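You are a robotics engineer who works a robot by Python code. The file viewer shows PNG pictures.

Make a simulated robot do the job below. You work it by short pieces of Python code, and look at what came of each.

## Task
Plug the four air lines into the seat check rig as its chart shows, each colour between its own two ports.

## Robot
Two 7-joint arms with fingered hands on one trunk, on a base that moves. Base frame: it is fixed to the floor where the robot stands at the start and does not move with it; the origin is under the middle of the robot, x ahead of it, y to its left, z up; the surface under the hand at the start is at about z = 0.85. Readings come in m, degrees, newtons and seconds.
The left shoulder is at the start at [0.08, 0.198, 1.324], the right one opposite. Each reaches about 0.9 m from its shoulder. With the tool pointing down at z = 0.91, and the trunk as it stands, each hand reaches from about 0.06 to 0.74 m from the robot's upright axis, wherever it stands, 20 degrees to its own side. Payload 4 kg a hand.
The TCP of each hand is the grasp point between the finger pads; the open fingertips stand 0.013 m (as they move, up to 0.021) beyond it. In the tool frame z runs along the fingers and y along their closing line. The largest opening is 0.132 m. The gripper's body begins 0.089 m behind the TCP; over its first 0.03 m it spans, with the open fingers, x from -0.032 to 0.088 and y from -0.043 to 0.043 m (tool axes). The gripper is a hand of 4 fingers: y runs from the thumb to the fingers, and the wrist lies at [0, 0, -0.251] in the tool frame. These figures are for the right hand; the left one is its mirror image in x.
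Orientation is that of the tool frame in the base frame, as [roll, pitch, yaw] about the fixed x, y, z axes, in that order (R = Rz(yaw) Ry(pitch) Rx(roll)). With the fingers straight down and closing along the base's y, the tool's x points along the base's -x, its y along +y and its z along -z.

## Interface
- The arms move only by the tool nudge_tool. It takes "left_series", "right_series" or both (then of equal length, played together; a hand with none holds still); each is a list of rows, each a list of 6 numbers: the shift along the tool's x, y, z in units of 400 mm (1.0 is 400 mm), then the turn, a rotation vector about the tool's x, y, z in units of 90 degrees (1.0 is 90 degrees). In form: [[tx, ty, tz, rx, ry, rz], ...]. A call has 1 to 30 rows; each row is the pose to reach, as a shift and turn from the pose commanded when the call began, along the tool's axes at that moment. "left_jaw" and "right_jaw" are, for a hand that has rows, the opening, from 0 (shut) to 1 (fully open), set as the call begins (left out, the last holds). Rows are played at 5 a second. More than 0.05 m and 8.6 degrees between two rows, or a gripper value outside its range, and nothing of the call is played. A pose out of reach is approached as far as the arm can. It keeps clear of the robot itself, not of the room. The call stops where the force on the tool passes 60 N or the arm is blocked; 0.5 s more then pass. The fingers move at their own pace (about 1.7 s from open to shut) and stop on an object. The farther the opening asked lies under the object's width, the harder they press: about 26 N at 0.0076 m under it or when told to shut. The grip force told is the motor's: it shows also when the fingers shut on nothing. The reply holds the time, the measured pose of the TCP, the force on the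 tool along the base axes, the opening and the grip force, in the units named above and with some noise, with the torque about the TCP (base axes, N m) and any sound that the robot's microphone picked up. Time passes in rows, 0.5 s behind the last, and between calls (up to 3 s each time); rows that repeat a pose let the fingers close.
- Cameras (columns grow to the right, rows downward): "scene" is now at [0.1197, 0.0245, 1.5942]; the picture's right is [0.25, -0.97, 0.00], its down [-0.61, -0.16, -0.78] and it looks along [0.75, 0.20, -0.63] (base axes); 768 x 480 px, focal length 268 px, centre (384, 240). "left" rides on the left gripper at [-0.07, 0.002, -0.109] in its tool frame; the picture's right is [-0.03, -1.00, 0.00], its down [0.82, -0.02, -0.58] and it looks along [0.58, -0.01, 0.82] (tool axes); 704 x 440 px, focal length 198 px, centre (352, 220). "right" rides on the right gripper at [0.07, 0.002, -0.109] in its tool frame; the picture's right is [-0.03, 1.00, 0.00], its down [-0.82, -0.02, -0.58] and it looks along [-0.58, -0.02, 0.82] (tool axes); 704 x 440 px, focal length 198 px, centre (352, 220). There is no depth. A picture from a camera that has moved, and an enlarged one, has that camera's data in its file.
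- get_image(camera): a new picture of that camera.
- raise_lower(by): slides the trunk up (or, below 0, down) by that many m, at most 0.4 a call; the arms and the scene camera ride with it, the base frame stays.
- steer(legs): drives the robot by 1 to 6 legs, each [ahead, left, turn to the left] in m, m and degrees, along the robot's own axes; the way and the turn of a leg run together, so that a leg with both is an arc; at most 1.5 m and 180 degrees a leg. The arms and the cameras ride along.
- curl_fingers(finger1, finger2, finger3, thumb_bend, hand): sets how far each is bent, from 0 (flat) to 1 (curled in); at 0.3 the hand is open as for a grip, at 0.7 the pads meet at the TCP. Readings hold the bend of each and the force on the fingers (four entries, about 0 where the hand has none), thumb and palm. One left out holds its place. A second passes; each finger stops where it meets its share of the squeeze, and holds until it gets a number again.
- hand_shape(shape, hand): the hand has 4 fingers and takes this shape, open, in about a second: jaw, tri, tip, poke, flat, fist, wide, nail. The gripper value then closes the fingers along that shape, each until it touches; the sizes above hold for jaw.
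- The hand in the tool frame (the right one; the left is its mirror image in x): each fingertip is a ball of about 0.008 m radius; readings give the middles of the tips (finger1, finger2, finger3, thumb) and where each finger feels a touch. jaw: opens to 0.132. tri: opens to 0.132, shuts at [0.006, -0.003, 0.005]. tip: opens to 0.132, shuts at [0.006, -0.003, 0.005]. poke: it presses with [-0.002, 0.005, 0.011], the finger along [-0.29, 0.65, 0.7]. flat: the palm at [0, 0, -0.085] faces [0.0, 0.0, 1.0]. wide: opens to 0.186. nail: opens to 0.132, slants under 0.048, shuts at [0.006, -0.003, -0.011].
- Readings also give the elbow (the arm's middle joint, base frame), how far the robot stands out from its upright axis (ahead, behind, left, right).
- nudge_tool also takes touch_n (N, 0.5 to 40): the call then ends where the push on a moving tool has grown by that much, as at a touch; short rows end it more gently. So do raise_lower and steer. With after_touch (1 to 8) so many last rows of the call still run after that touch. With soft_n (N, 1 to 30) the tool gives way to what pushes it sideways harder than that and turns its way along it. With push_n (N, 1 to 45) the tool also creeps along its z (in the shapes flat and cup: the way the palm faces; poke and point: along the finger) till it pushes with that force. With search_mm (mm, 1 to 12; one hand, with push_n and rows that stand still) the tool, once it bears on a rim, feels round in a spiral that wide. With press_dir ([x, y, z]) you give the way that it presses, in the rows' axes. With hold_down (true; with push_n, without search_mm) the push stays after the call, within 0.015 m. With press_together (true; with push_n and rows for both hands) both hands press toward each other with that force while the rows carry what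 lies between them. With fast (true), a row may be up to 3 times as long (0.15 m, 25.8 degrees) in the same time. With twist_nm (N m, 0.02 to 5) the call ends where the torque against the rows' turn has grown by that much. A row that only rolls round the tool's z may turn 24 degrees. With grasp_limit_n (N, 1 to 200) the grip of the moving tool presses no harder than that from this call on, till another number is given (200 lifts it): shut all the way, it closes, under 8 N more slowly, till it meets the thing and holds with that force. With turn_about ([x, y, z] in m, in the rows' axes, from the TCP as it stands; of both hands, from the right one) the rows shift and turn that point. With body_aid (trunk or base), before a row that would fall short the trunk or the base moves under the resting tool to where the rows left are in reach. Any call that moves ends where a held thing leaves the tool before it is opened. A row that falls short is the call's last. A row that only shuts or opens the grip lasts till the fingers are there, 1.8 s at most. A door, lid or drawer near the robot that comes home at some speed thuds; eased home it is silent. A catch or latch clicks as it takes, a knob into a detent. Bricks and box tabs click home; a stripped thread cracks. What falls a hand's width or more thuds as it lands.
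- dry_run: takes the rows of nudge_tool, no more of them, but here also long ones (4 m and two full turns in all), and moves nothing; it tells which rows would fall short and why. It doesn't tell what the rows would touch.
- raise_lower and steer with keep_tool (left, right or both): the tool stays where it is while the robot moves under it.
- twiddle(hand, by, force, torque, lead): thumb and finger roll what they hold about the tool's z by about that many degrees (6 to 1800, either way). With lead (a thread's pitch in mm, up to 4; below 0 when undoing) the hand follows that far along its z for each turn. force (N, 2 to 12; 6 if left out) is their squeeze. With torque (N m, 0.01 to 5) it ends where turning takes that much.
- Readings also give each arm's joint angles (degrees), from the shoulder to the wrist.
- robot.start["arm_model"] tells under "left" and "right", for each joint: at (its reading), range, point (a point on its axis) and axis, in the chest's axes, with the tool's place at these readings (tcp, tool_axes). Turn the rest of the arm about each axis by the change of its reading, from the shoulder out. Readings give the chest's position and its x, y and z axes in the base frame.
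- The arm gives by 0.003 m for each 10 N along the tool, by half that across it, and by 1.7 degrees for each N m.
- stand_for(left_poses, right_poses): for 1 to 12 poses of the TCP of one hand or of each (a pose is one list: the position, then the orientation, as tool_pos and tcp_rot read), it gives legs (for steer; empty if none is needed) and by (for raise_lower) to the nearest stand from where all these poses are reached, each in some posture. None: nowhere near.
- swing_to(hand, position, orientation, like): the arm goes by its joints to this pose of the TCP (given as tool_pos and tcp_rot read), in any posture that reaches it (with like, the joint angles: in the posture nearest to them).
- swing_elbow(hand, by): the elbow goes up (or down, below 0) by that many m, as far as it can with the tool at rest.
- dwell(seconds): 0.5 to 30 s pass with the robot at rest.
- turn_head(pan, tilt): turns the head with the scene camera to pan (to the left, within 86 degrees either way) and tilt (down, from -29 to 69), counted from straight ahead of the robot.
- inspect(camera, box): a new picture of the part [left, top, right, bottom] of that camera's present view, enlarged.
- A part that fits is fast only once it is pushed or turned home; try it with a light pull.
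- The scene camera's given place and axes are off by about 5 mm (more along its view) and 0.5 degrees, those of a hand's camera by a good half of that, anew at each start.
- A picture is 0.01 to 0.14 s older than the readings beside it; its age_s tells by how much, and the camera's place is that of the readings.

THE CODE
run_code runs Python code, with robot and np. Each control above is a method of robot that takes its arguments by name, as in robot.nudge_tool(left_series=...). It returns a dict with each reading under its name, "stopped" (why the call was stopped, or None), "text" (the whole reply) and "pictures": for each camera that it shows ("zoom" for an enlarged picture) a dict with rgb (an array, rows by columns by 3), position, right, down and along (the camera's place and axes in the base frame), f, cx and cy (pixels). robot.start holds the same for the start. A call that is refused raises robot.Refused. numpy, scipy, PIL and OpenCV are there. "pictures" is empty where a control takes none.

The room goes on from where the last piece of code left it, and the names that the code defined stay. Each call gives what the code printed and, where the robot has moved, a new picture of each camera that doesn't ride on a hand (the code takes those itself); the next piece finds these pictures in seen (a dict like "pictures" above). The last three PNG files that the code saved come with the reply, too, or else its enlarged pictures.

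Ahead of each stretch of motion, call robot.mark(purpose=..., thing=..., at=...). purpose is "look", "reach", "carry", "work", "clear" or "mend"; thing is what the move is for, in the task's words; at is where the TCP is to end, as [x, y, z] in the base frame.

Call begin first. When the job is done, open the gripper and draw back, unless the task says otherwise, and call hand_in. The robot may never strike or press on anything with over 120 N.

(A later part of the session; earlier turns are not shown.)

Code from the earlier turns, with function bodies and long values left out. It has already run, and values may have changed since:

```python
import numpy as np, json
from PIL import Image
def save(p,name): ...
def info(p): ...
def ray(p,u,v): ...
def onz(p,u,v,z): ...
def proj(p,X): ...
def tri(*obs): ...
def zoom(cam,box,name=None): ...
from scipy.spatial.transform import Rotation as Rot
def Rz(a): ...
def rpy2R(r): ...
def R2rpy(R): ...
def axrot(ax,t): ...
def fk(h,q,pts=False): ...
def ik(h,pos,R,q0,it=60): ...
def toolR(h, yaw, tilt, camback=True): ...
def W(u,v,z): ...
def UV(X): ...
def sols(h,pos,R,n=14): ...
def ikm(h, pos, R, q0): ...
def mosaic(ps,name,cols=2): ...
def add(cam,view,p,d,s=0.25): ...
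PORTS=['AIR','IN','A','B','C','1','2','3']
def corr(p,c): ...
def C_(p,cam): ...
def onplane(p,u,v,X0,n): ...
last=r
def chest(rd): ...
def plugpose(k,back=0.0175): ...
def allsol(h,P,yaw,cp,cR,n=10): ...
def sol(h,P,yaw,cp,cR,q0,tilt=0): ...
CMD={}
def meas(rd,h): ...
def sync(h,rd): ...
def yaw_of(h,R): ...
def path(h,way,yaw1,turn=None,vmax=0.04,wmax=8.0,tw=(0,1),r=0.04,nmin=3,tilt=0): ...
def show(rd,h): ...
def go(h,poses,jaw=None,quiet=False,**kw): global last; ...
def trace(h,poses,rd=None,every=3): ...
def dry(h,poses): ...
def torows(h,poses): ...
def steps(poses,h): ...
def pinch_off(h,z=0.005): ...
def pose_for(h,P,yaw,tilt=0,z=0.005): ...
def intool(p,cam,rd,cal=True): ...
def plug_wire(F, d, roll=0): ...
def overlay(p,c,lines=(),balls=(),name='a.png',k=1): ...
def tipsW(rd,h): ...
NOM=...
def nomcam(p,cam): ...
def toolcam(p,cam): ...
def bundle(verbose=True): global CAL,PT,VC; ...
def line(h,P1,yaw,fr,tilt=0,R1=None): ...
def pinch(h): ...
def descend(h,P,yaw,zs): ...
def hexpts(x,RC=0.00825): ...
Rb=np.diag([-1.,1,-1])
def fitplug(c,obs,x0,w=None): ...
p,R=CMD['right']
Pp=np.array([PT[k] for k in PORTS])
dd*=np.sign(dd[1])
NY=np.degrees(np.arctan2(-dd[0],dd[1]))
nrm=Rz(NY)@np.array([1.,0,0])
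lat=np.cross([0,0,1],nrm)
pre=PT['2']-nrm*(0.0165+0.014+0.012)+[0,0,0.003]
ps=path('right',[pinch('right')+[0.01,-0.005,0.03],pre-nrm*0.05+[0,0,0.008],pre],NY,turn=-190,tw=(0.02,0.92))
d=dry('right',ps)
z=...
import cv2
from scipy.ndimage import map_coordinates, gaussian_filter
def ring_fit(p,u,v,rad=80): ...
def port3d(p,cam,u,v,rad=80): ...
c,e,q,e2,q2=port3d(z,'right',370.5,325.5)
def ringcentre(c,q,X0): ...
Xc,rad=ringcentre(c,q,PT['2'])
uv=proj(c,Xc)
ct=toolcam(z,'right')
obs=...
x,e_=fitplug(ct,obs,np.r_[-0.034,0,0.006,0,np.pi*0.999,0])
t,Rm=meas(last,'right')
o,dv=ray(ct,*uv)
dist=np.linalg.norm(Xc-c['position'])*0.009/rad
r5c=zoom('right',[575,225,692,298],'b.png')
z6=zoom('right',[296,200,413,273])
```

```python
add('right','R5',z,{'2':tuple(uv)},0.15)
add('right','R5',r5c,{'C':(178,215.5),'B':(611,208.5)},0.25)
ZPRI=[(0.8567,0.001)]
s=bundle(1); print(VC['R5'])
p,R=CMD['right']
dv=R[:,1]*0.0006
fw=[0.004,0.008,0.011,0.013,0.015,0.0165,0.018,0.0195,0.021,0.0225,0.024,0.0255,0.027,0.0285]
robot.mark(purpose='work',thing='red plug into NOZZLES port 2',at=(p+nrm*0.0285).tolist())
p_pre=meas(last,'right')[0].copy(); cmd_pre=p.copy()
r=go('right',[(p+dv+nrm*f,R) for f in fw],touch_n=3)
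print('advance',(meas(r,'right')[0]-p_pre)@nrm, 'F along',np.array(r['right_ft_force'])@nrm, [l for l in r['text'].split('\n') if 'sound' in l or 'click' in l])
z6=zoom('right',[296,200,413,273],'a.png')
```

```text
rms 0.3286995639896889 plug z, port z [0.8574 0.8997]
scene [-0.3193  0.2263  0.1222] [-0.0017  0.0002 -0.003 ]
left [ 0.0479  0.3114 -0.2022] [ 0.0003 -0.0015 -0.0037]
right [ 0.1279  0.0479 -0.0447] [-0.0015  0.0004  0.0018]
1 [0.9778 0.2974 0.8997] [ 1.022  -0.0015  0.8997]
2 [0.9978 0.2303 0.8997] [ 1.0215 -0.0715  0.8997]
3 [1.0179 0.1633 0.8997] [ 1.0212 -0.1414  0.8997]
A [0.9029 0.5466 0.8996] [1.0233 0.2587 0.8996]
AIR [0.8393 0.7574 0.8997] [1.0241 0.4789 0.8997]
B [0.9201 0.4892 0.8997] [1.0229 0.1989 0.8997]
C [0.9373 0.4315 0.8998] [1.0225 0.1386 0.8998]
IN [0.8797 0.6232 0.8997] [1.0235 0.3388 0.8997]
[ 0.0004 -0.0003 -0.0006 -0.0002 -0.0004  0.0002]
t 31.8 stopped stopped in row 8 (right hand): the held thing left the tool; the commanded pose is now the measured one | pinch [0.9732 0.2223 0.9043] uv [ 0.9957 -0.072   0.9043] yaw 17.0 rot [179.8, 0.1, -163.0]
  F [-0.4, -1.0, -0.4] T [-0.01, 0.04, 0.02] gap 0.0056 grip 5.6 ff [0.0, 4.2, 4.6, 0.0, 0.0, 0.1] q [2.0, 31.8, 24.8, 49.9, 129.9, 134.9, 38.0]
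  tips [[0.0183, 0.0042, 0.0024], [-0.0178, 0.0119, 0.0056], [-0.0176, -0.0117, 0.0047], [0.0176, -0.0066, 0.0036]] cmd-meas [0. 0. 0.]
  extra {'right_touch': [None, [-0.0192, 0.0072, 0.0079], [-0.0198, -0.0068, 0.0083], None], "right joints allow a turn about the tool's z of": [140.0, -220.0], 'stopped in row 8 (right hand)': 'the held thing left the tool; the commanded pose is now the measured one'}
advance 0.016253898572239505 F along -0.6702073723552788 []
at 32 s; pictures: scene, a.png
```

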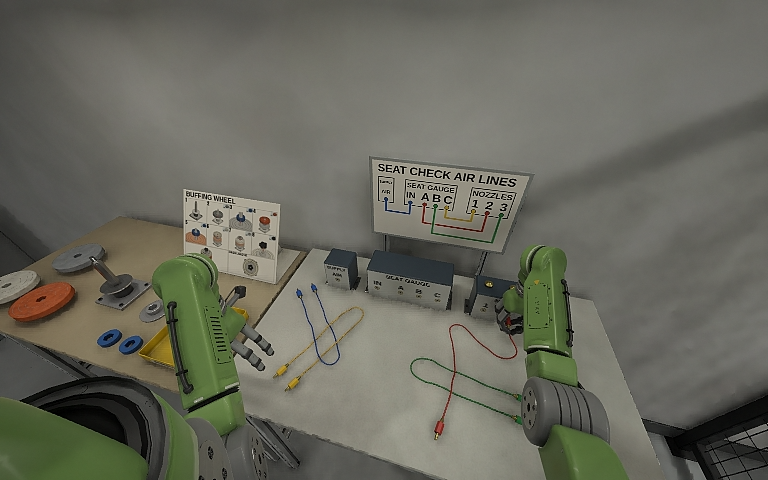

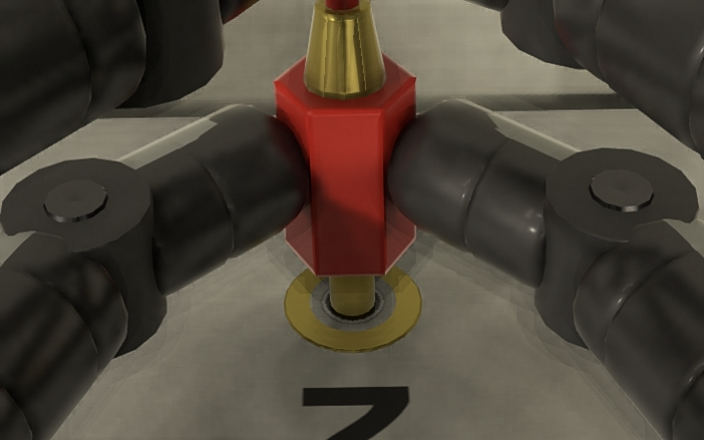

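```python
ct=toolcam(z6,'right')
obs={'rR':(276,80),'rTR':(309,111),'rTL':(382,109),'rL':(415,77),'fR':(286,240),'fTR':(317,275),'fTL':(385,274),'fL':(416,238)}
x,e_=fitplug(ct,obs,np.r_[-0.034,0,0.006,0,np.pi*0.999,0]); print(x[:3],Rot.from_rotvec(x[3:]).as_matrix()[:,0],e_, 'tip',hexpts(x)['tip'])
obs0={'rR':(274.4,92.8),'rTR':(308.8,130),'rTL':(382.4,127),'rL':(417,89.6),'fR':(286,240.5),'fTR':(316.8,280.4),'fTL':(385.2,279.6),'fL':(414.8,238.4)}
x0,e_=fitplug(ct,obs0,np.r_[-0.034,0,0.006,0,np.pi*0.999,0]); print('before',x0[:3],Rot.from_rotvec(x0[3:]).as_matrix()[:,0],e_)
c=C_(z6,'right')
uv=(353,299.5); print('port by ray on z',onz(c,*uv,0.8997),'on plane',onplane(c,*uv,PT['2'],nrm))
o,dv=ray(ct,*uv)
a=onplane(ct,284.5,301,o+dv*0.16,np.array([1.,0,0])); b=onplane(ct,422.5,299,o+dv*0.16,np.array([1.,0,0])); print(np.linalg.norm(a-b))
for rr in (0.009,0.00915,0.0093): print(rr,o+dv*0.16*2*rr/np.linalg.norm(a-b))
print(info(z6), last['right_tool_pos'])
```

```text
[-0.0319 -0.0001  0.0087] [-0.9988  0.0082 -0.0475] 0.4924536379560197 tip [-0.0459 -0.      0.008 ]
before [-0.0318 -0.0002  0.0085] [-0.9984  0.007   0.0566] 0.5606920196488546
port by ray on z [0.997  0.2308 0.8997] on plane [0.9976 0.231  0.899 ]
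0.018358420202587256
0.009 [-0.0397 -0.      0.0057]
0.00915 [-0.0415 -0.      0.0076]
0.0093 [-0.0433 -0.      0.0095]
{'position': [0.8892, 0.1994, 1.0167], 'right': [-0.2687, 0.9632, 0.0045], 'down': [0.7866, 0.2167, 0.5783], 'along': [0.5561, 0.1589, -0.8158], 'f': 1188.7, 'cx': 337.0, 'cy': 120.7, 'age_s': 0.035, 'rgb': (440, 704, 3)} [0.9563, 0.217, 0.9094]
at 32 s; pictures: none, as the robot has not moved
```

```python
p,R=CMD['right']; R=toolR('right',NY+0.1,0)
fw=[0.002,0.004,0.0055,0.007,0.008,0.009,0.010]
r=go('right',[(p+[0,0,min(0.001,f*0.4)]+nrm*f,R) for f in fw],touch_n=3)
print('advance',(meas(r,'right')[0]-p)@nrm, 'F along',np.array(r['right_ft_force'])@nrm, [l for l in r['text'].split('\n') if 'sound' in l or 'click' in l])
z6=zoom('right',[296,200,413,273],'a.png')
```

```text
t 32.9 stopped stopped in row 3 (right hand): the force on the tool changed by as much as was asked; the commanded pose now lies on the row's line, as far along as the tool got | pinch [0.9747 0.2234 0.9033] uv [ 0.9974 -0.0713  0.9033] yaw 17.0 rot [179.8, 0.1, -163.0]
  F [-1.3, -0.5, -0.3] T [-0.03, 0.02, -0.01] gap 0.0055 grip 5.3 ff [0.0, 3.9, 4.1, 0.0, 0.0, 0.0] q [2.0, 32.0, 24.6, 49.7, 129.9, 134.9, 38.0]
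  tips [[0.0183, 0.0042, 0.0024], [-0.0178, 0.0119, 0.0056], [-0.0176, -0.0117, 0.0047], [0.0176, -0.0066, 0.0036]] cmd-meas [0. 0. 0.]
  extra {'right_touch': [None, [-0.0193, 0.007, 0.0081], [-0.0184, -0.0068, 0.0081], None], "right joints allow a turn about the tool's z of": [140.0, -220.0], 'stopped in row 3 (right hand)': "the force on the tool changed by as much as was asked; the commanded pose now lies on the row's line, as far along as the tool got"}
advance 0.0017526218463402826 F along -1.3888141677101713 []
at 33 s; pictures: scene, a.png
```

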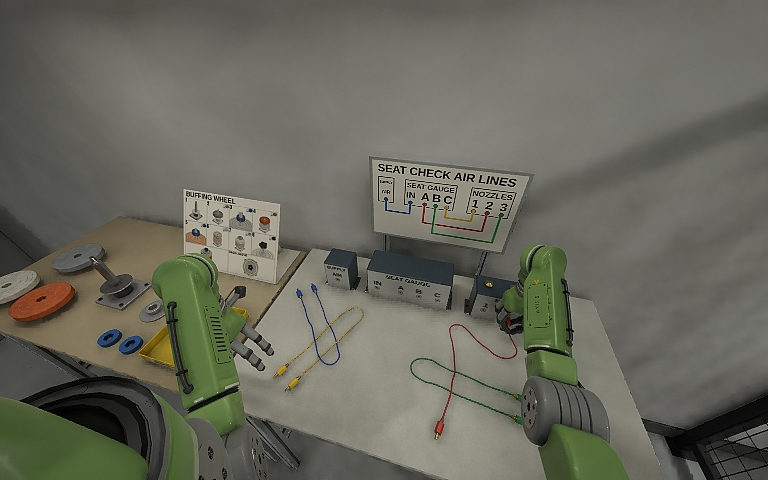

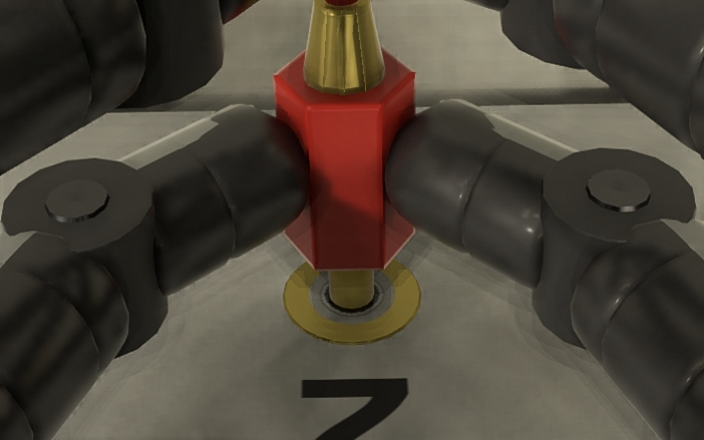

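```python
obs={'rR':(274,74),'rTR':(308,105),'rTL':(381,104),'rL':(415,72),'fR':(284,234),'fTR':(316,269),'fTL':(384,268),'fL':(415,231)}
ct=toolcam(z6,'right')
x,e_=fitplug(ct,obs,np.r_[-0.034,0,0.006,0,np.pi*0.999,0]); dpl=Rot.from_rotvec(x[3:]).as_matrix()[:,0]; print(x[:3],dpl,e_)
up=-Rot.from_rotvec(x[3:]).as_matrix()[:,2]
Z=Rot.from_rotvec(x[3:]).as_matrix()[:,2]
for s_ in (0.008,0.009,0.010,0.011,0.012): print(s_,proj(ct,x[:3]+dpl*s_+Z*0.003),proj(ct,x[:3]+dpl*s_))
robot.mark(purpose='work',thing='light pull on the red plug in port 2',at=(CMD['right'][0]-nrm*0.0015).tolist())
p,R=CMD['right']
r=go('right',[(p-nrm*f,R) for f in (0.0007,0.0015,0.0015,0.0015)])
print('F along',np.array(r['right_mean force'])@nrm)
z6b=zoom('right',[296,200,413,273],'a.png')
```

```text
[-0.0308 -0.0003  0.0088] [-0.9995  0.006  -0.0314] 0.6772207757184914
0.008 [351.1004 295.273 ] [351.0299 280.0051]
0.009 [351.2816 301.0606] [351.2085 285.7538]
0.01 [351.4615 306.8074] [351.3858 291.4626]
0.011 [351.6401 312.5137] [351.5618 297.1318]
0.012 [351.8175 318.18  ] [351.7367 302.762 ]
t 33.8 stopped None | pinch [0.9743 0.2231 0.9037] uv [ 0.997  -0.0715  0.9037] yaw 17.0 rot [179.8, 0.1, -163.0]
  F [0.6, -1.0, 0.3] T [-0.03, -0.03, -0.03] gap 0.0055 grip 5.0 ff [0.0, 3.9, 4.1, 0.0, 0.0, 0.0] q [2.1, 31.7, 24.9, 49.9, 129.7, 135.2, 37.8]
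  tips [[0.0183, 0.0042, 0.0024], [-0.0178, 0.0119, 0.0056], [-0.0176, -0.0117, 0.0047], [0.0176, -0.0066, 0.0036]] cmd-meas [-0.001  -0.0001 -0.0004]
  extra {'left_mean force': [0.14, -0.14, 0.19], 'right_mean force': [1.07, 0.21, 0.44], 'right_touch': [None, [-0.0192, 0.0062, 0.0081], [-0.0179, -0.0065, 0.0082], None], "right joints allow a turn about the tool's z of": [140.0, -220.0]}
F along 1.0852513070955871
at 34 s; pictures: scene, a.png
```

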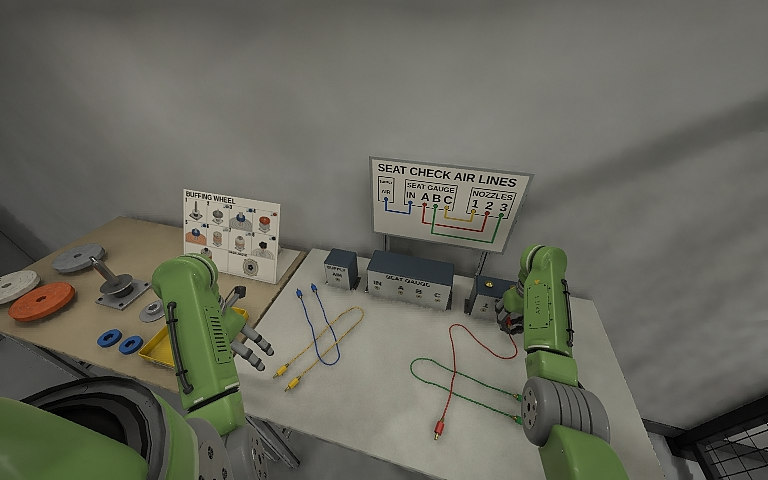

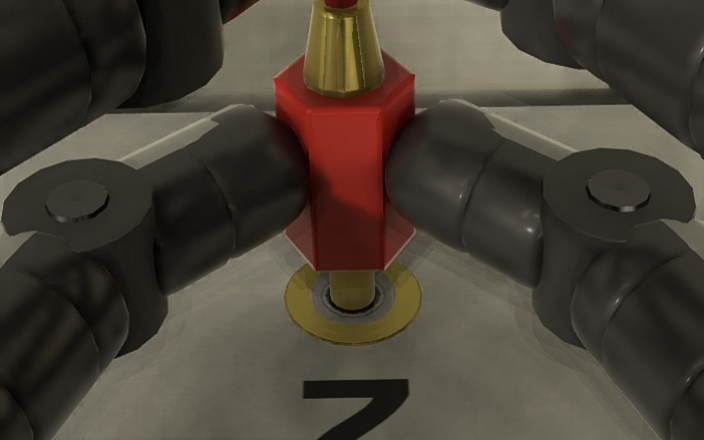

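```python
p,R=CMD['right']
tg=p-nrm*0.003+[0,0,-0.0042]
robot.mark(purpose='mend',thing='grip the red plug deeper at port 2',at=tg.tolist())
r=go('right',[(p,R),(p+(tg-p)*0.5,R),(tg,R)],jaw=0.026)
z6=zoom('right',[296,200,413,273],'a.png')
zs=zoom('scene',[470,295,550,345],'b.png')
```

```text
t 35.4 stopped None | pinch [0.97   0.2224 0.902 ] uv [ 0.9926 -0.071   0.902 ] yaw 17.1 rot [179.8, 0.0, -162.9]
  F [0.3, -0.7, 0.5] T [0.01, -0.02, 0.0] gap 0.0256 grip 0.1 ff [0.1, 0.0, 0.0, 0.0, 0.0, 0.1] q [2.1, 30.8, 25.2, 50.6, 129.8, 135.2, 37.7]
  tips [[0.0172, 0.0212, 0.0054], [-0.0181, 0.0217, 0.0055], [-0.0171, -0.0203, 0.0036], [0.0186, -0.0207, 0.0054]] cmd-meas [ 0.0001  0.0003 -0.0023]
  extra {"right joints allow a turn about the tool's z of": [140.0, -220.0]}
at 35 s; pictures: scene, a.png, b.png
```

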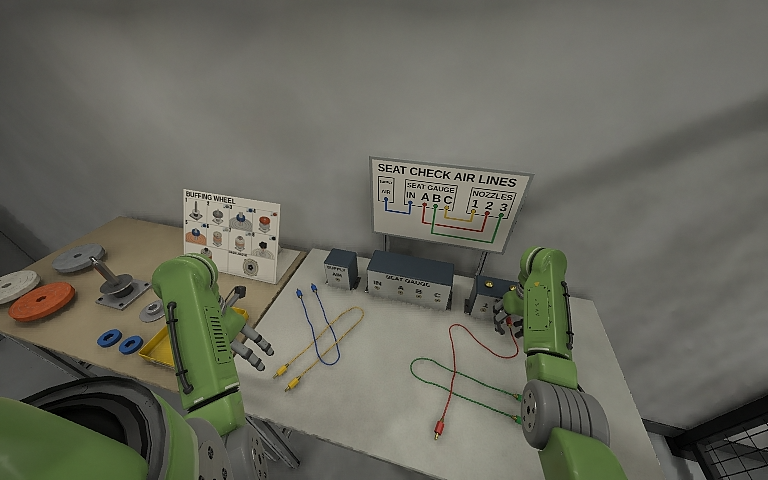

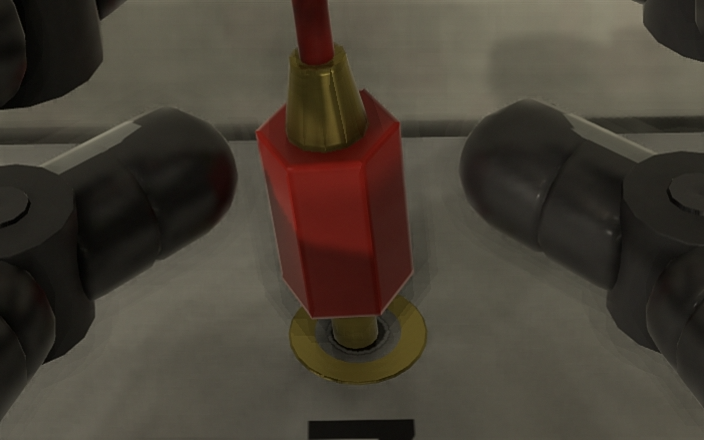

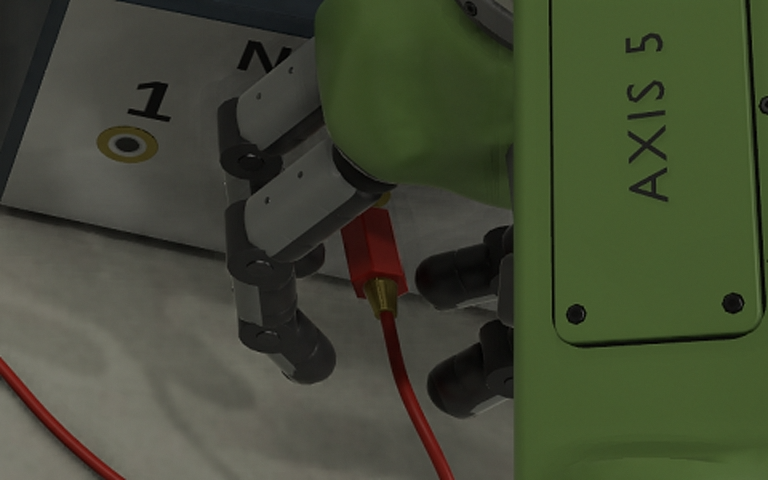

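```python
obs={'rR':(257,133),'rTR':(289,168),'rTL':(365,165),'rL':(400,123),'fR':(281,277),'fTR':(311,318),'fTL':(382,315),'fL':(413,271),'rBL':(365,91)}
ct=toolcam(z6,'right')
x,e_=fitplug(ct,obs,np.r_[-0.034,0,0.006,0,np.pi*0.999,0]); M=Rot.from_rotvec(x[3:]).as_matrix(); print(x[:3],M[:,0],M[:,1],e_)
s_=(-0.018-x[0])/M[0,0]; print('axis at the pinch',x[:3]+M[:,0]*s_,'behind face',-s_)
c=C_(z6,'right'); print('port',onplane(c,358,333,PT['2'],nrm), 'tool from picture',np.array(z6['position'])-CMD['right'][1]@NOM['right']['position'], last['right_tool_pos'],CMD['right'][0])
```

```text
[-0.0346 -0.0007  0.0049] [-0.9966  0.0689  0.0461] [ 0.0678  0.9974 -0.0264] 1.2518562759837233
axis at the pinch [-0.018  -0.0019  0.0041] behind face 0.016665049163664965
port [0.9977 0.2307 0.9   ] tool from picture [0.9541 0.2167 0.9058] [0.9534, 0.2165, 0.9065] [0.9535 0.2168 0.9042]
at 35 s; pictures: none, as the robot has not moved
```

```python
p,R=CMD['right']
robot.mark(purpose='work',thing='press the red plug home in port 2',at=(p+nrm*0.011).tolist())
r=go('right',[(p+[0,0,0.0005],R)],jaw=0.0)
z6=zoom('right',[296,200,413,273],'a.png')
def snd(r): return [l for l in r['text'].split('\n') if any(w in l for w in ('sound','click','hear','micro'))]
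if min(r['right_finger forces'][1:3])>3:
    p,R=CMD['right']; p0=meas(r,'right')[0]
    r=go('right',[(p+nrm*f,R) for f in (0.0015,0.003,0.0045,0.006,0.0075,0.009,0.0105,0.012)],touch_n=25)
    print('advance',(meas(r,'right')[0]-p0)@nrm,'F along',np.array(r['right_ft_force'])@nrm,snd(r))
    z6b=zoom('right',[296,200,413,273],'b.png')
```

```text
t 36.9 stopped None | pinch [0.9708 0.2232 0.9022] uv [ 0.9936 -0.0704  0.9022] yaw 17.1 rot [179.8, -0.1, -162.9]
  F [0.0, 1.4, -0.1] T [0.0, -0.03, 0.01] gap 0.0 grip 25.5 ff [0.1, 7.3, 5.5, 0.0, 0.1, 0.0] q [2.1, 31.0, 25.1, 50.5, 129.8, 135.2, 37.7]
  tips [[0.0184, 0.0098, 0.0066], [-0.0184, 0.0144, 0.0056], [-0.0181, -0.0127, 0.004], [0.0177, -0.006, 0.0063]] cmd-meas [-0.0001 -0.0002 -0.0023]
  extra {'right_touch': [None, [-0.0188, 0.008, 0.004], [-0.0171, -0.007, 0.0062], None], "right joints allow a turn about the tool's z of": [140.0, -220.0]}
t 39.3 stopped None | pinch [0.9791 0.2257 0.9017] uv [ 1.0023 -0.0704  0.9017] yaw 17.0 rot [179.6, -0.3, -163.0]
  F [-11.3, -2.7, 0.6] T [-0.03, 0.06, 0.06] gap 0.0 grip 25.4 ff [0.0, 23.5, 21.5, 0.0, 0.0, 0.0] q [2.1, 34.5, 22.2, 48.0, 131.5, 132.8, 39.4]
  tips [[0.018, 0.0088, 0.006], [-0.0179, 0.0137, 0.0043], [-0.0185, -0.0122, 0.0045], [0.0194, -0.0046, 0.0069]] cmd-meas [ 0.0031  0.0007 -0.0015]
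  extra {'right_touch': [None, [-0.0176, 0.0073, 0.0037], [-0.0181, -0.0071, 0.0046], None], "right joints allow a turn about the tool's z of": [130.0, -220.0]}
advance 0.008697028346238408 F along -11.59948819741605 []
at 39 s; pictures: scene, a.png, b.png
```

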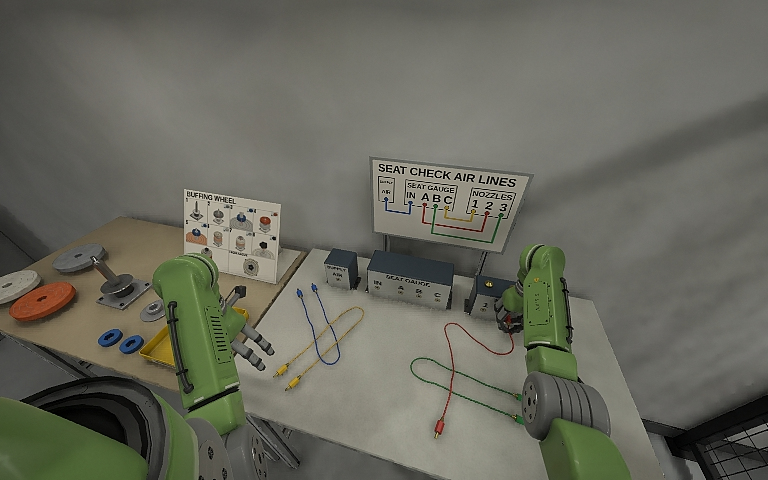

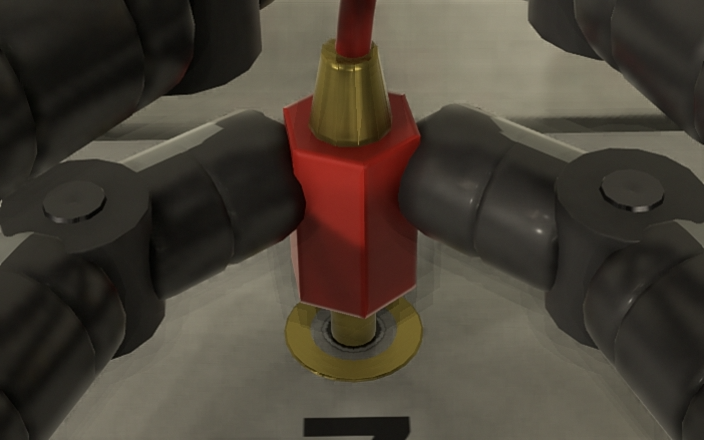

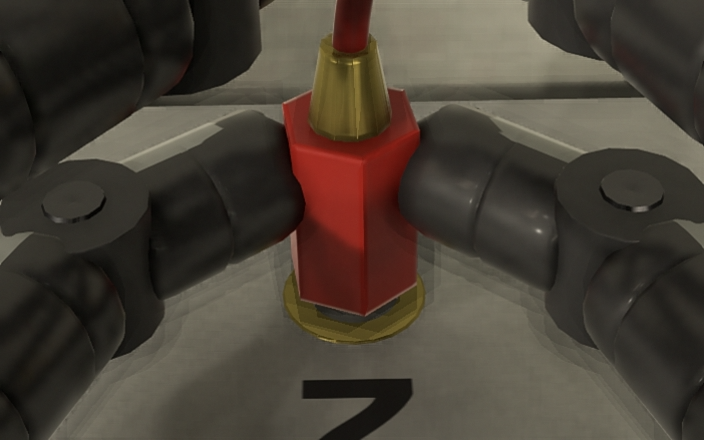

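```python
obs={'rBR':(283,103),'rR':(292,148),'rTR':(361,162),'rTL':(420,134),'rL':(404,91),'fR':(301,300),'fTR':(362,316),'fTL':(416,285)}
ct=toolcam(z6b,'right')
x,e_=fitplug(ct,obs,np.r_[-0.034,0,0.006,(Rot.from_matrix(Rb)*Rot.from_euler('x',-0.6)).as_rotvec()]); M=Rot.from_rotvec(x[3:]).as_matrix(); print(x[:3],M[:,0],M[:,1],e_,'face centre px',proj(ct,x[:3]))
p,R=CMD['right']; p0=meas(last,'right')[0]
r=go('right',[(p+nrm*f,R) for f in (0.0012,0.0024,0.0036,0.0048,0.006)],touch_n=14)
print('advance',(meas(r,'right')[0]-p0)@nrm,'F along',np.array(r['right_ft_force'])@nrm,snd(r))
z6=zoom('right',[296,200,413,273],'a.png')
zs=zoom('scene',[470,295,550,345],'b.png')
```

```text
[-0.033   0.      0.0042] [-0.9992 -0.0016  0.0409] [0.0241 0.7844 0.6198] 0.8370807819148397 face centre px [352.8194 269.0753]
t 40.6 stopped None | pinch [0.9832 0.2245 0.9011] uv [ 1.0058 -0.0727  0.9011] yaw 17.1 rot [179.8, -0.3, -162.9]
  F [-13.6, -4.3, 1.9] T [0.0, 0.01, 0.05] gap 0.0 grip 25.9 ff [0.0, 23.4, 22.7, 0.1, 0.0, 0.1] q [2.1, 36.4, 20.6, 46.8, 132.6, 131.2, 40.5]
  tips [[0.018, 0.0088, 0.006], [-0.018, 0.0119, 0.0035], [-0.0185, -0.0122, 0.0045], [0.0194, -0.0046, 0.0069]] cmd-meas [ 0.005   0.0027 -0.0005]
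  extra {'right_touch': [None, [-0.0178, 0.0078, 0.0031], [-0.0177, -0.0071, 0.0052], None], "right joints allow a turn about the tool's z of": [130.0, -220.0], 'heard': 'snap'}
advance 0.0035539787770275558 F along -14.261964901679043 ['heard: snap']
at 41 s; pictures: scene, a.png, b.png
```

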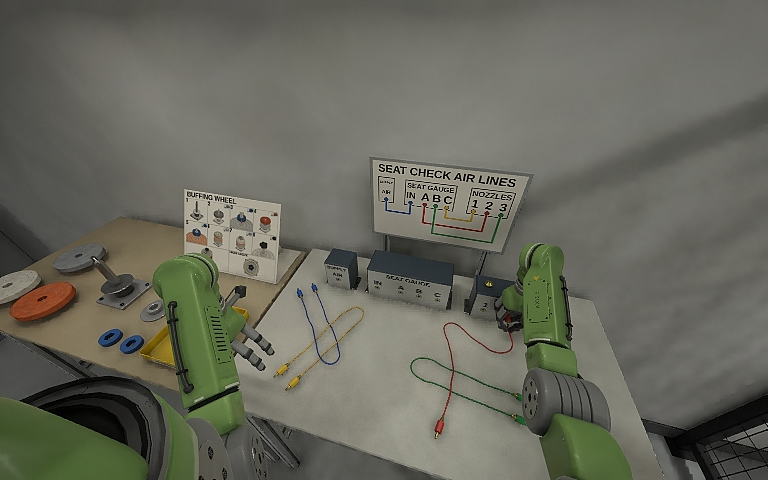

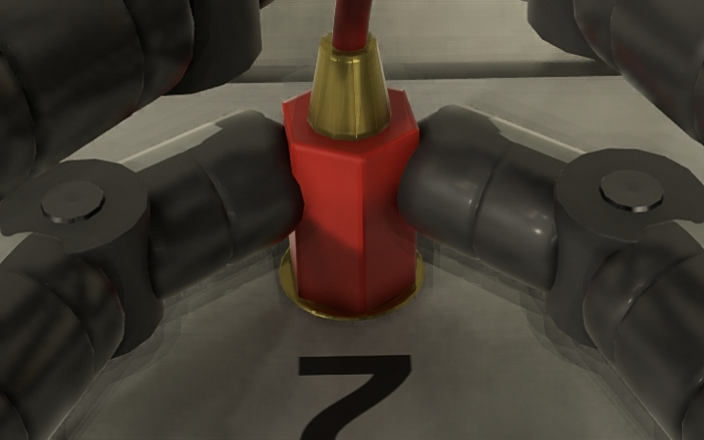

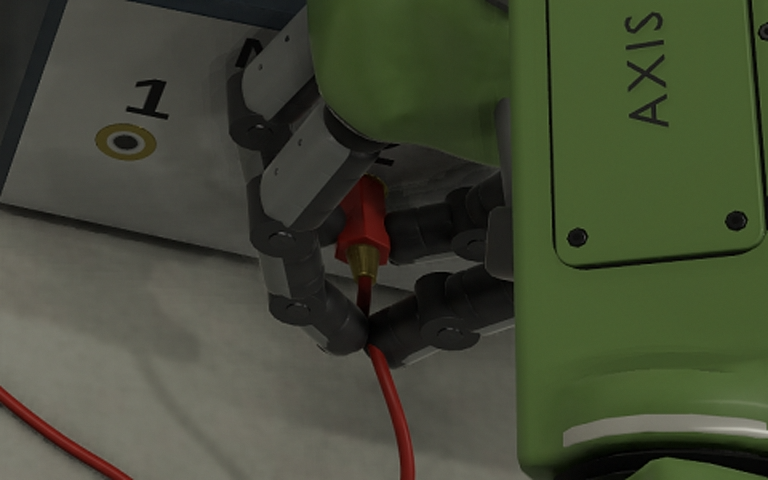

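```python
p,R=CMD['right']; p0=meas(last,'right')[0]
robot.mark(purpose='work',thing='light pull on the red plug in port 2',at=(p0-nrm*0.001).tolist())
r=go('right',[(p-nrm*f,R) for f in (0.003,0.0055,0.0072,0.0072,0.0072)])
print('moved',(meas(r,'right')[0]-p0)@nrm,'F along',np.array(r['right_mean force'])@nrm,snd(r))
z6b=zoom('right',[296,200,413,273],'a.png')
zs=zoom('scene',[390,385,518,465],'b.png'); s3r=zs
```

```text
t 41.7 stopped None | pinch [0.9815 0.2257 0.9012] uv [ 1.0046 -0.0711  0.9012] yaw 17.2 rot [179.8, 0.1, -162.8]
  F [-1.3, 0.7, -0.4] T [-0.01, 0.0, 0.04] gap 0.0 grip 26.0 ff [0.0, 23.5, 22.3, 0.0, 0.1, 0.0] q [2.0, 34.4, 22.2, 48.3, 131.7, 132.4, 39.7]
  tips [[0.018, 0.0088, 0.006], [-0.018, 0.0119, 0.0035], [-0.0185, -0.0122, 0.0045], [0.0194, -0.0046, 0.0069]] cmd-meas [-0.0002 -0.0005 -0.0005]
  extra {'left_mean force': [-0.02, 0.21, 0.17], 'right_mean force': [-1.96, -0.65, 0.89], 'right_touch': [None, [-0.0181, 0.0084, 0.0033], [-0.0182, -0.0066, 0.0054], None], "right joints allow a turn about the tool's z of": [130.0, -220.0]}
moved -0.0013127177362997839 F along -2.0640964453084805 []
at 42 s; pictures: scene, a.png, b.png
```

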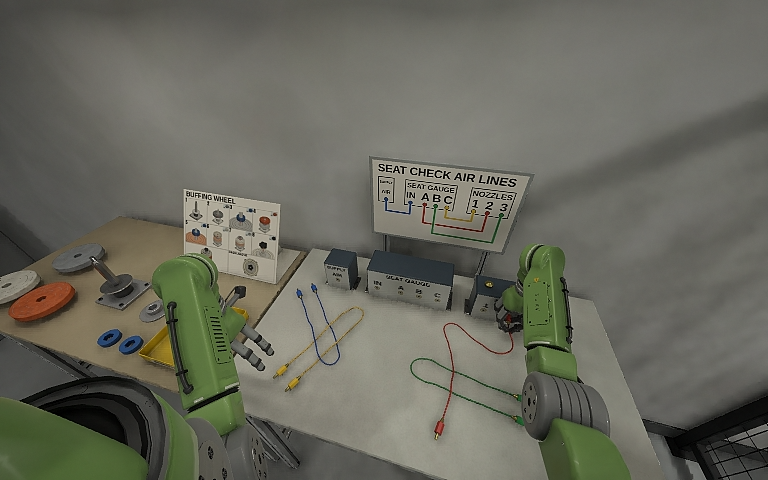

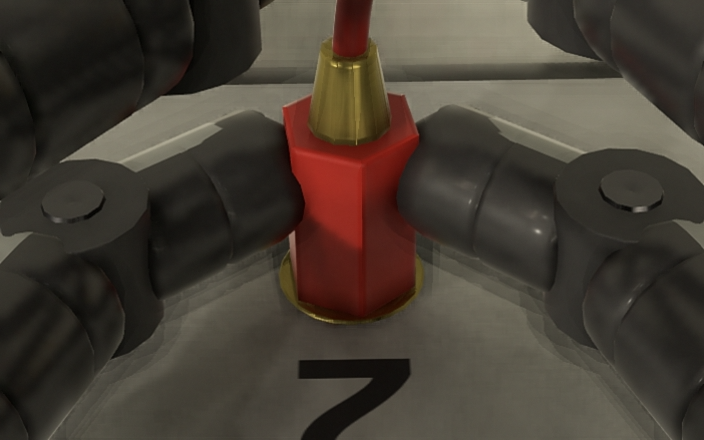

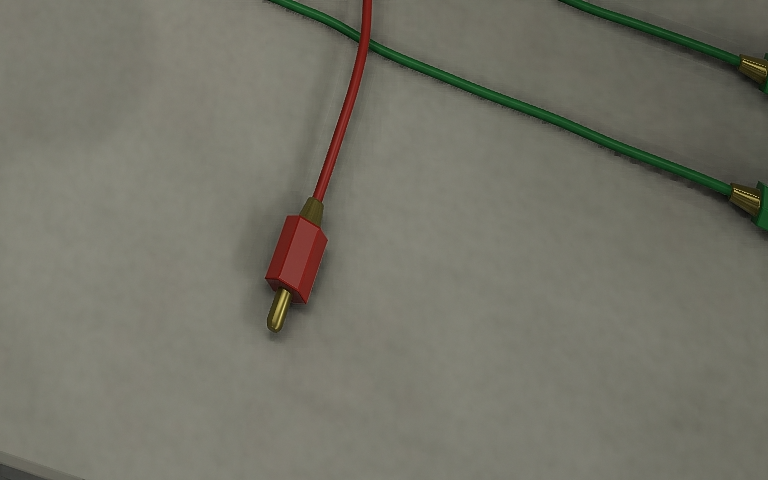

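```python
p,R=CMD['right']; p0=meas(last,'right')[0]
r=go('right',[(p-nrm*f,R) for f in (0.002,0.0035,0.0035,0.0035)])
print('moved',(meas(r,'right')[0]-p0)@nrm,'F along',np.array(r['right_mean force'])@nrm,snd(r))
z6b=zoom('right',[296,200,413,273],'a.png')
```

```text
t 42.7 stopped None | pinch [0.9806 0.2259 0.9024] uv [ 1.0038 -0.0707  0.9024] yaw 16.9 rot [-180.0, -0.3, -163.1]
  F [8.4, 3.1, 0.2] T [0.0, -0.02, 0.01] gap 0.0 grip 26.2 ff [0.1, 23.8, 21.8, 0.0, 0.0, 0.0] q [1.9, 33.8, 23.0, 48.6, 130.8, 133.3, 39.3]
  tips [[0.018, 0.0088, 0.006], [-0.0176, 0.013, 0.0041], [-0.0185, -0.0122, 0.0045], [0.0194, -0.0046, 0.0069]] cmd-meas [-0.003  -0.0014 -0.0021]
  extra {'left_mean force': [-0.05, -0.12, 0.43], 'right_mean force': [8.03, 3.01, 0.27], 'right_touch': [None, [-0.0181, 0.0078, 0.0034], [-0.0181, -0.0063, 0.0054], None], "right joints allow a turn about the tool's z of": [130.0, -220.0]}
moved -0.0005076633022399932 F along 8.556076688008536 []
at 43 s; pictures: scene, a.png
```

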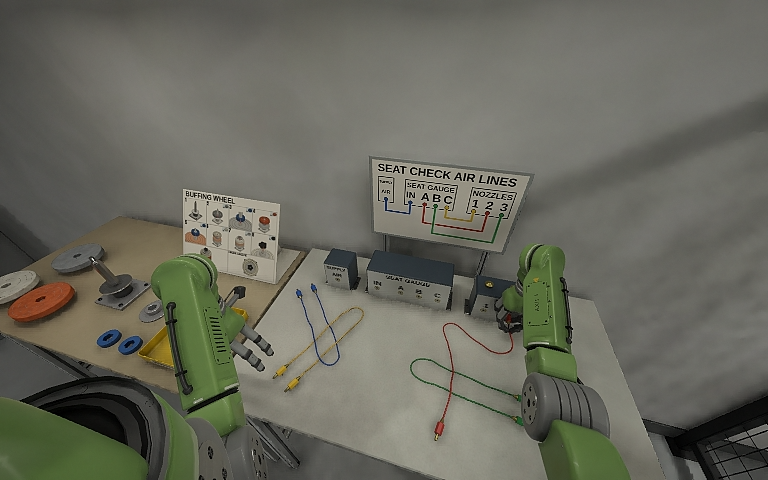

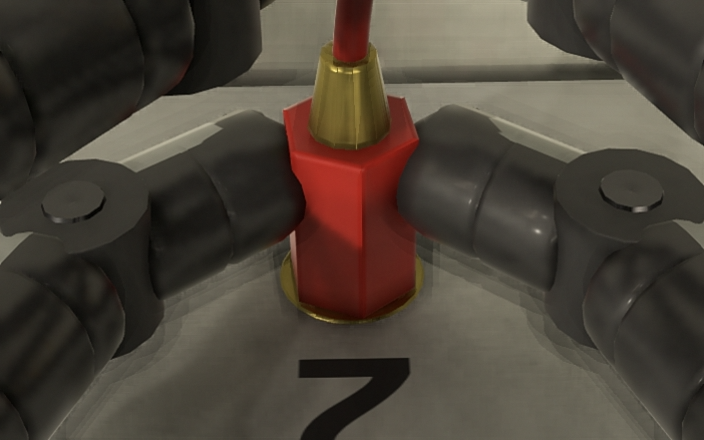

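```python
ZP=0.8572
def plug_from(p,cam,tail,tip,back=0.0175):
    c=C_(p,cam); b=onz(c,*tail,ZP); t=onz(c,*tip,ZP); d=t-b; L=np.linalg.norm(d); d/=L
    return (t+b)/2+d*(back-0.0237),np.degrees(np.arctan2(d[1],d[0])),L
P,yw,L=plug_from(s3r,'scene',(316,201),(274.5,329)); print(P,UV(P),yw,L)
robot.mark(purpose='clear',thing='red plug in port 2',at=(CMD['right'][0]-nrm*0.03+[0,0,0.03]).tolist())
r=robot.hand_shape(shape='nail',hand='right'); last=r; show(r,'right')
z6=zoom('right',[296,200,413,273],'a.png')
ps=path('right',[pinch('right')-nrm*0.03+[0,0,0.04],P+[0,0,0.05],P+[0,0,0.032]],yw,turn=180,tw=(0.08,0.95))
print(steps(ps,'right')); d=dry('right',ps)
if 'every row' in d['text']:
    robot.mark(purpose='reach',thing='red air line, second plug',at=pose_for('right',P,yw)[0].tolist())
    r=go('right',ps[:4],quiet=True) if False else None
```

```text
[0.6372 0.2915 0.8572] [0.6946 0.0925 0.8572] -176.6430285781261 0.047547729278519704
t 43.6 stopped None | pinch [0.9776 0.2248 0.8986] uv [ 1.0006 -0.0709  0.8986] yaw 16.9 rot [-180.0, -0.3, -163.1]
  F [1.2, 0.6, -0.8] T [-0.04, 0.02, 0.0] gap 0.1222 grip 0.3 ff [0.0, 0.0, 0.1, 0.0, 0.0, 0.1] q [1.9, 33.3, 23.2, 48.9, 130.6, 133.5, 39.1]
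  tips [[0.0177, 0.0661, 0.0083], [-0.0176, 0.0682, 0.0066], [-0.0183, -0.0674, 0.0083], [0.0174, -0.0684, 0.0072]] cmd-meas [-0.0001 -0.0003 -0.0014]
(np.float64(0.023954102498861533), np.float64(7.656225741219361))
25 rows: every row is in reach
at 44 s; pictures: scene, a.png
```

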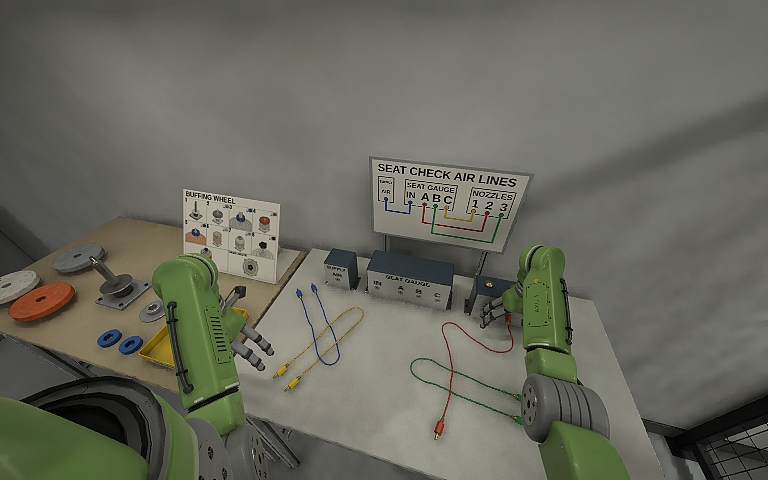

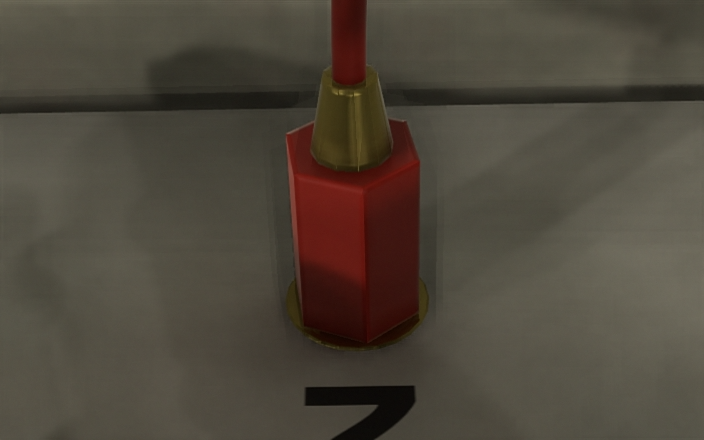

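```python
r=go('right',ps,jaw=0.028)
R6=robot.get_image(camera='right')['pictures']['right']; save(R6,'a.png')
z=zoom('right',[282,150,422,238],'b.png')
```

```text
t 49.2 stopped None | pinch [0.6359 0.2942 0.9075] uv [0.6942 0.0954 0.9075] yaw -176.7 rot [179.7, -0.1, 3.3]
  F [0.1, -0.4, -0.8] T [-0.01, -0.02, -0.01] gap 0.0273 grip 0.0 ff [0.0, 0.1, 0.0, 0.0, 0.0, 0.1] q [-26.9, -43.6, 83.9, 68.3, 125.9, 139.7, -102.9]
  tips [[0.0175, 0.0215, -0.0106], [-0.0178, 0.0215, -0.0108], [-0.0183, -0.0222, -0.0102], [0.0186, -0.0217, -0.0107]] cmd-meas [ 0.0012 -0.0022 -0.0028]
  extra {"right joints allow a turn about the tool's z of": [290.0, -70.0]}
at 49 s; pictures: scene, a.png, b.png
```

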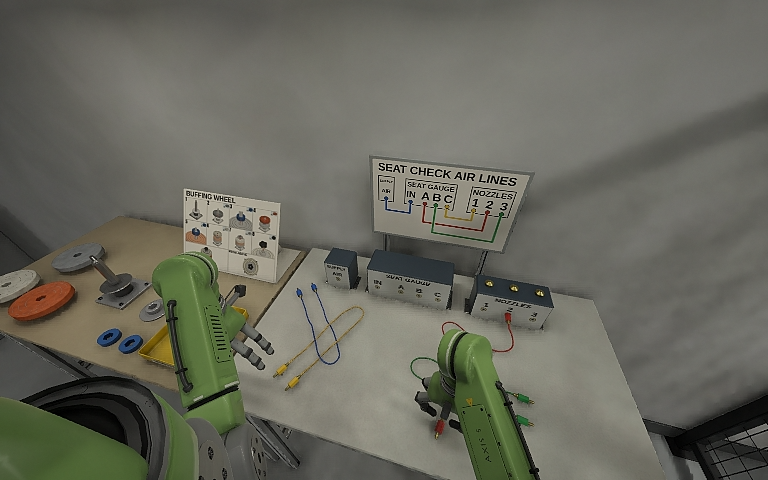

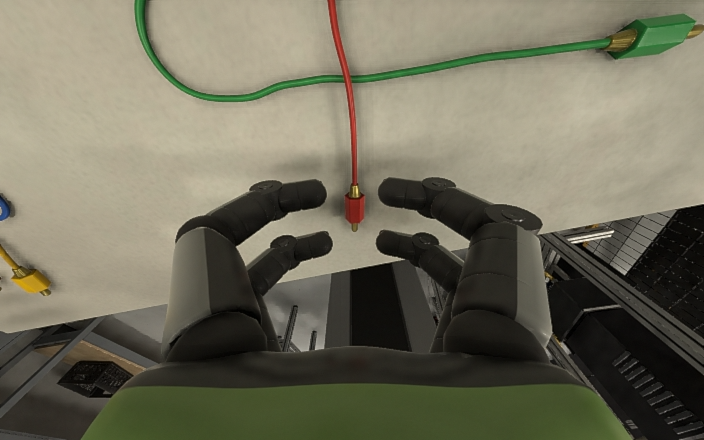

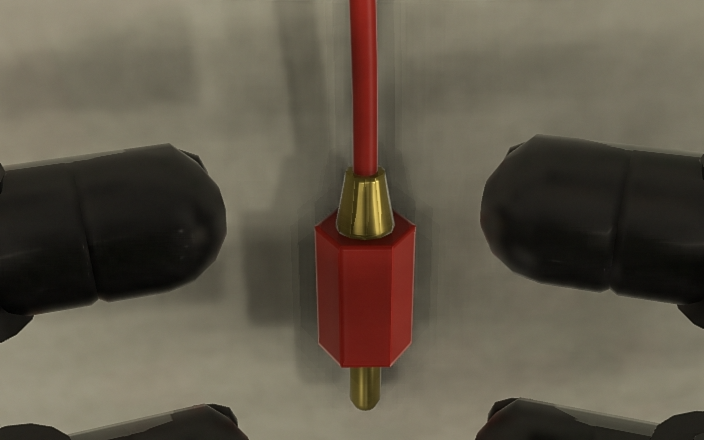

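```python
ZOFF={'right':-0.0106,'left':-0.0106}
def pinch_off(h,z=None): return np.array([-0.018 if h=='right' else 0.018,0,ZOFF[h]])
def pose_for(h,P,yaw,tilt=0):
    R=toolR(h,yaw,tilt); return np.array(P)-R@pinch_off(h),R
def tool_est(p,h):
    # tool pose implied by a hand picture's camera pose
    Mt=np.c_[NOM[h]['right'],NOM[h]['down'],NOM[h]['along']]; Mw=np.c_[p['right'],p['down'],p['along']]
    U,_,Vt=np.linalg.svd(Mw@Mt.T); R=U@Vt; return np.array(p['position'])-R@NOM[h]['position'],R
P2,yw2,L=plug_from(z,'right',(365,173),(366,404),back=0.0165); print(P2,yw2,L)
te,Re=tool_est(z,'right'); print(te,last['right_tool_pos'],CMD['right'][0])
err=CMD['right'][0]-te; print('cmd-actual',err)
Pt=P2+np.r_[err[:2],0]*0.7
zs_=np.array([0.898,0.889,0.880,0.872,0.866,0.8625,0.8605,0.859,0.858,0.857,0.856,0.855,0.854])
ps=descend('right',Pt,yw2,zs_)
r=go('right',ps,touch_n=3)
z=zoom('right',[282,185,422,273],'a.png')
```

```text
[0.636  0.2918 0.8572] -177.4760071546598 0.04785634191080931
[0.653  0.2939 0.8979] [0.654, 0.2948, 0.897] [0.6552 0.2926 0.8942]
cmd-actual [ 0.0022 -0.0013 -0.0037]
t 53.1 stopped stopped in row 13 (right hand): the force on the tool changed by as much as was asked; the commanded pose now lies on the row's line, as far along as the tool got | pinch [0.6376 0.2936 0.8572] uv [0.6956 0.0943 0.8572] yaw -177.8 rot [179.9, 0.3, 2.2]
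  F [-0.6, -0.4, 1.6] T [-0.03, -0.01, 0.03] gap 0.0277 grip 0.0 ff [0.4, 0.4, 0.4, 0.1, 0.2, 0.1] q [-26.3, -39.5, 73.3, 69.6, 132.8, 130.5, -96.0]
  tips [[0.0182, 0.0221, -0.0113], [-0.0178, 0.0215, -0.0108], [-0.0183, -0.0222, -0.0102], [0.0186, -0.0217, -0.0107]] cmd-meas [0. 0. 0.]
  extra {'right_touch': [[0.0238, 0.0169, -0.0026], [-0.0148, 0.0171, -0.0029], [-0.0139, -0.0163, -0.0031], [0.0184, -0.0221, -0.0029]], "right joints allow a turn about the tool's z of": [290.0, -80.0], 'stopped in row 13 (right hand)': "the force on the tool changed by as much as was asked; the commanded pose now lies on the row's line, as far along as the tool got"}
at 53 s; pictures: scene, a.png
```

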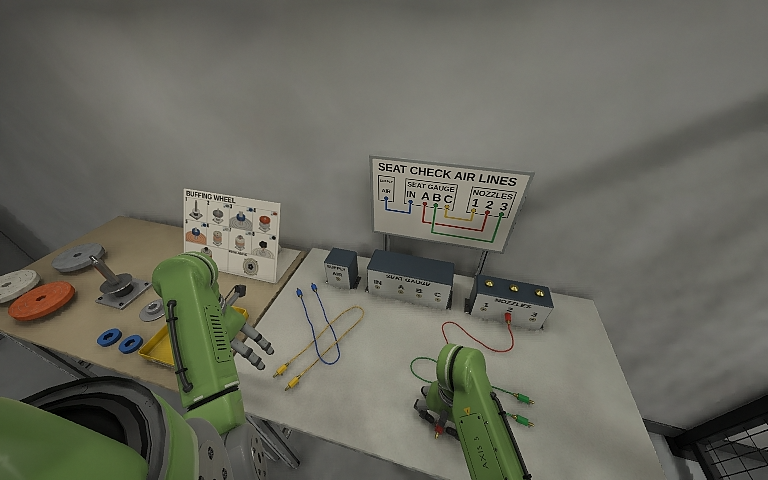

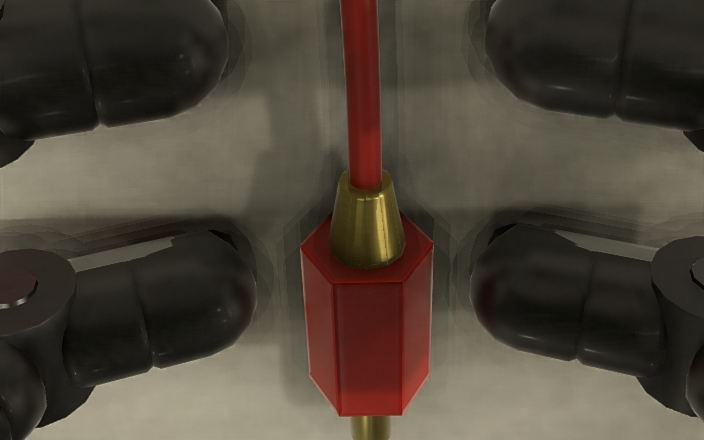

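```python
obs={'rR':(301,246),'rTR':(334,284),'rTL':(403,282),'rL':(433,242),'fR':(309,376),'fTR':(339,416),'fTL':(403,415),'fL':(430,373)}
ct=toolcam(z,'right')
x,e_=fitplug(ct,obs,np.r_[-0.034,0,-0.01,0,np.pi*0.999,0]); M=Rot.from_rotvec(x[3:]).as_matrix(); print(x[:3],M[:,0],e_)
p,R=CMD['right']
r=go('right',[(p,R)]*2,jaw=0.0)
z=zoom('right',[282,195,422,283],'a.png')
```

```text
[-0.0328  0.0005 -0.0117] [-0.9995 -0.0002  0.0324] 0.5867105103275339
t 54.0 stopped None | pinch [0.6383 0.2929 0.8572] uv [0.696  0.0935 0.8572] yaw -177.8 rot [179.9, 0.3, 2.2]
  F [0.4, 0.6, 2.4] T [0.01, 0.01, 0.04] gap 0.0136 grip 0.1 ff [0.1, 3.2, 3.2, 0.0, 0.0, 0.1] q [-26.1, -39.5, 73.4, 69.6, 132.8, 130.6, -96.1]
  tips [[0.0181, 0.0116, -0.0112], [-0.0176, 0.0149, -0.0099], [-0.018, -0.015, -0.0102], [0.0174, -0.0149, -0.0108]] cmd-meas [-0.0004  0.0004 -0.0005]
  extra {'left_mean force': [-0.22, -0.36, 0.2], 'right_mean force': [0.21, 0.06, 1.15], 'right_touch': [None, [-0.0177, 0.0101, -0.0073], [-0.0179, -0.0097, -0.0079], None], "right joints allow a turn about the tool's z of": [290.0, -80.0]}
at 54 s; pictures: scene, a.png
```

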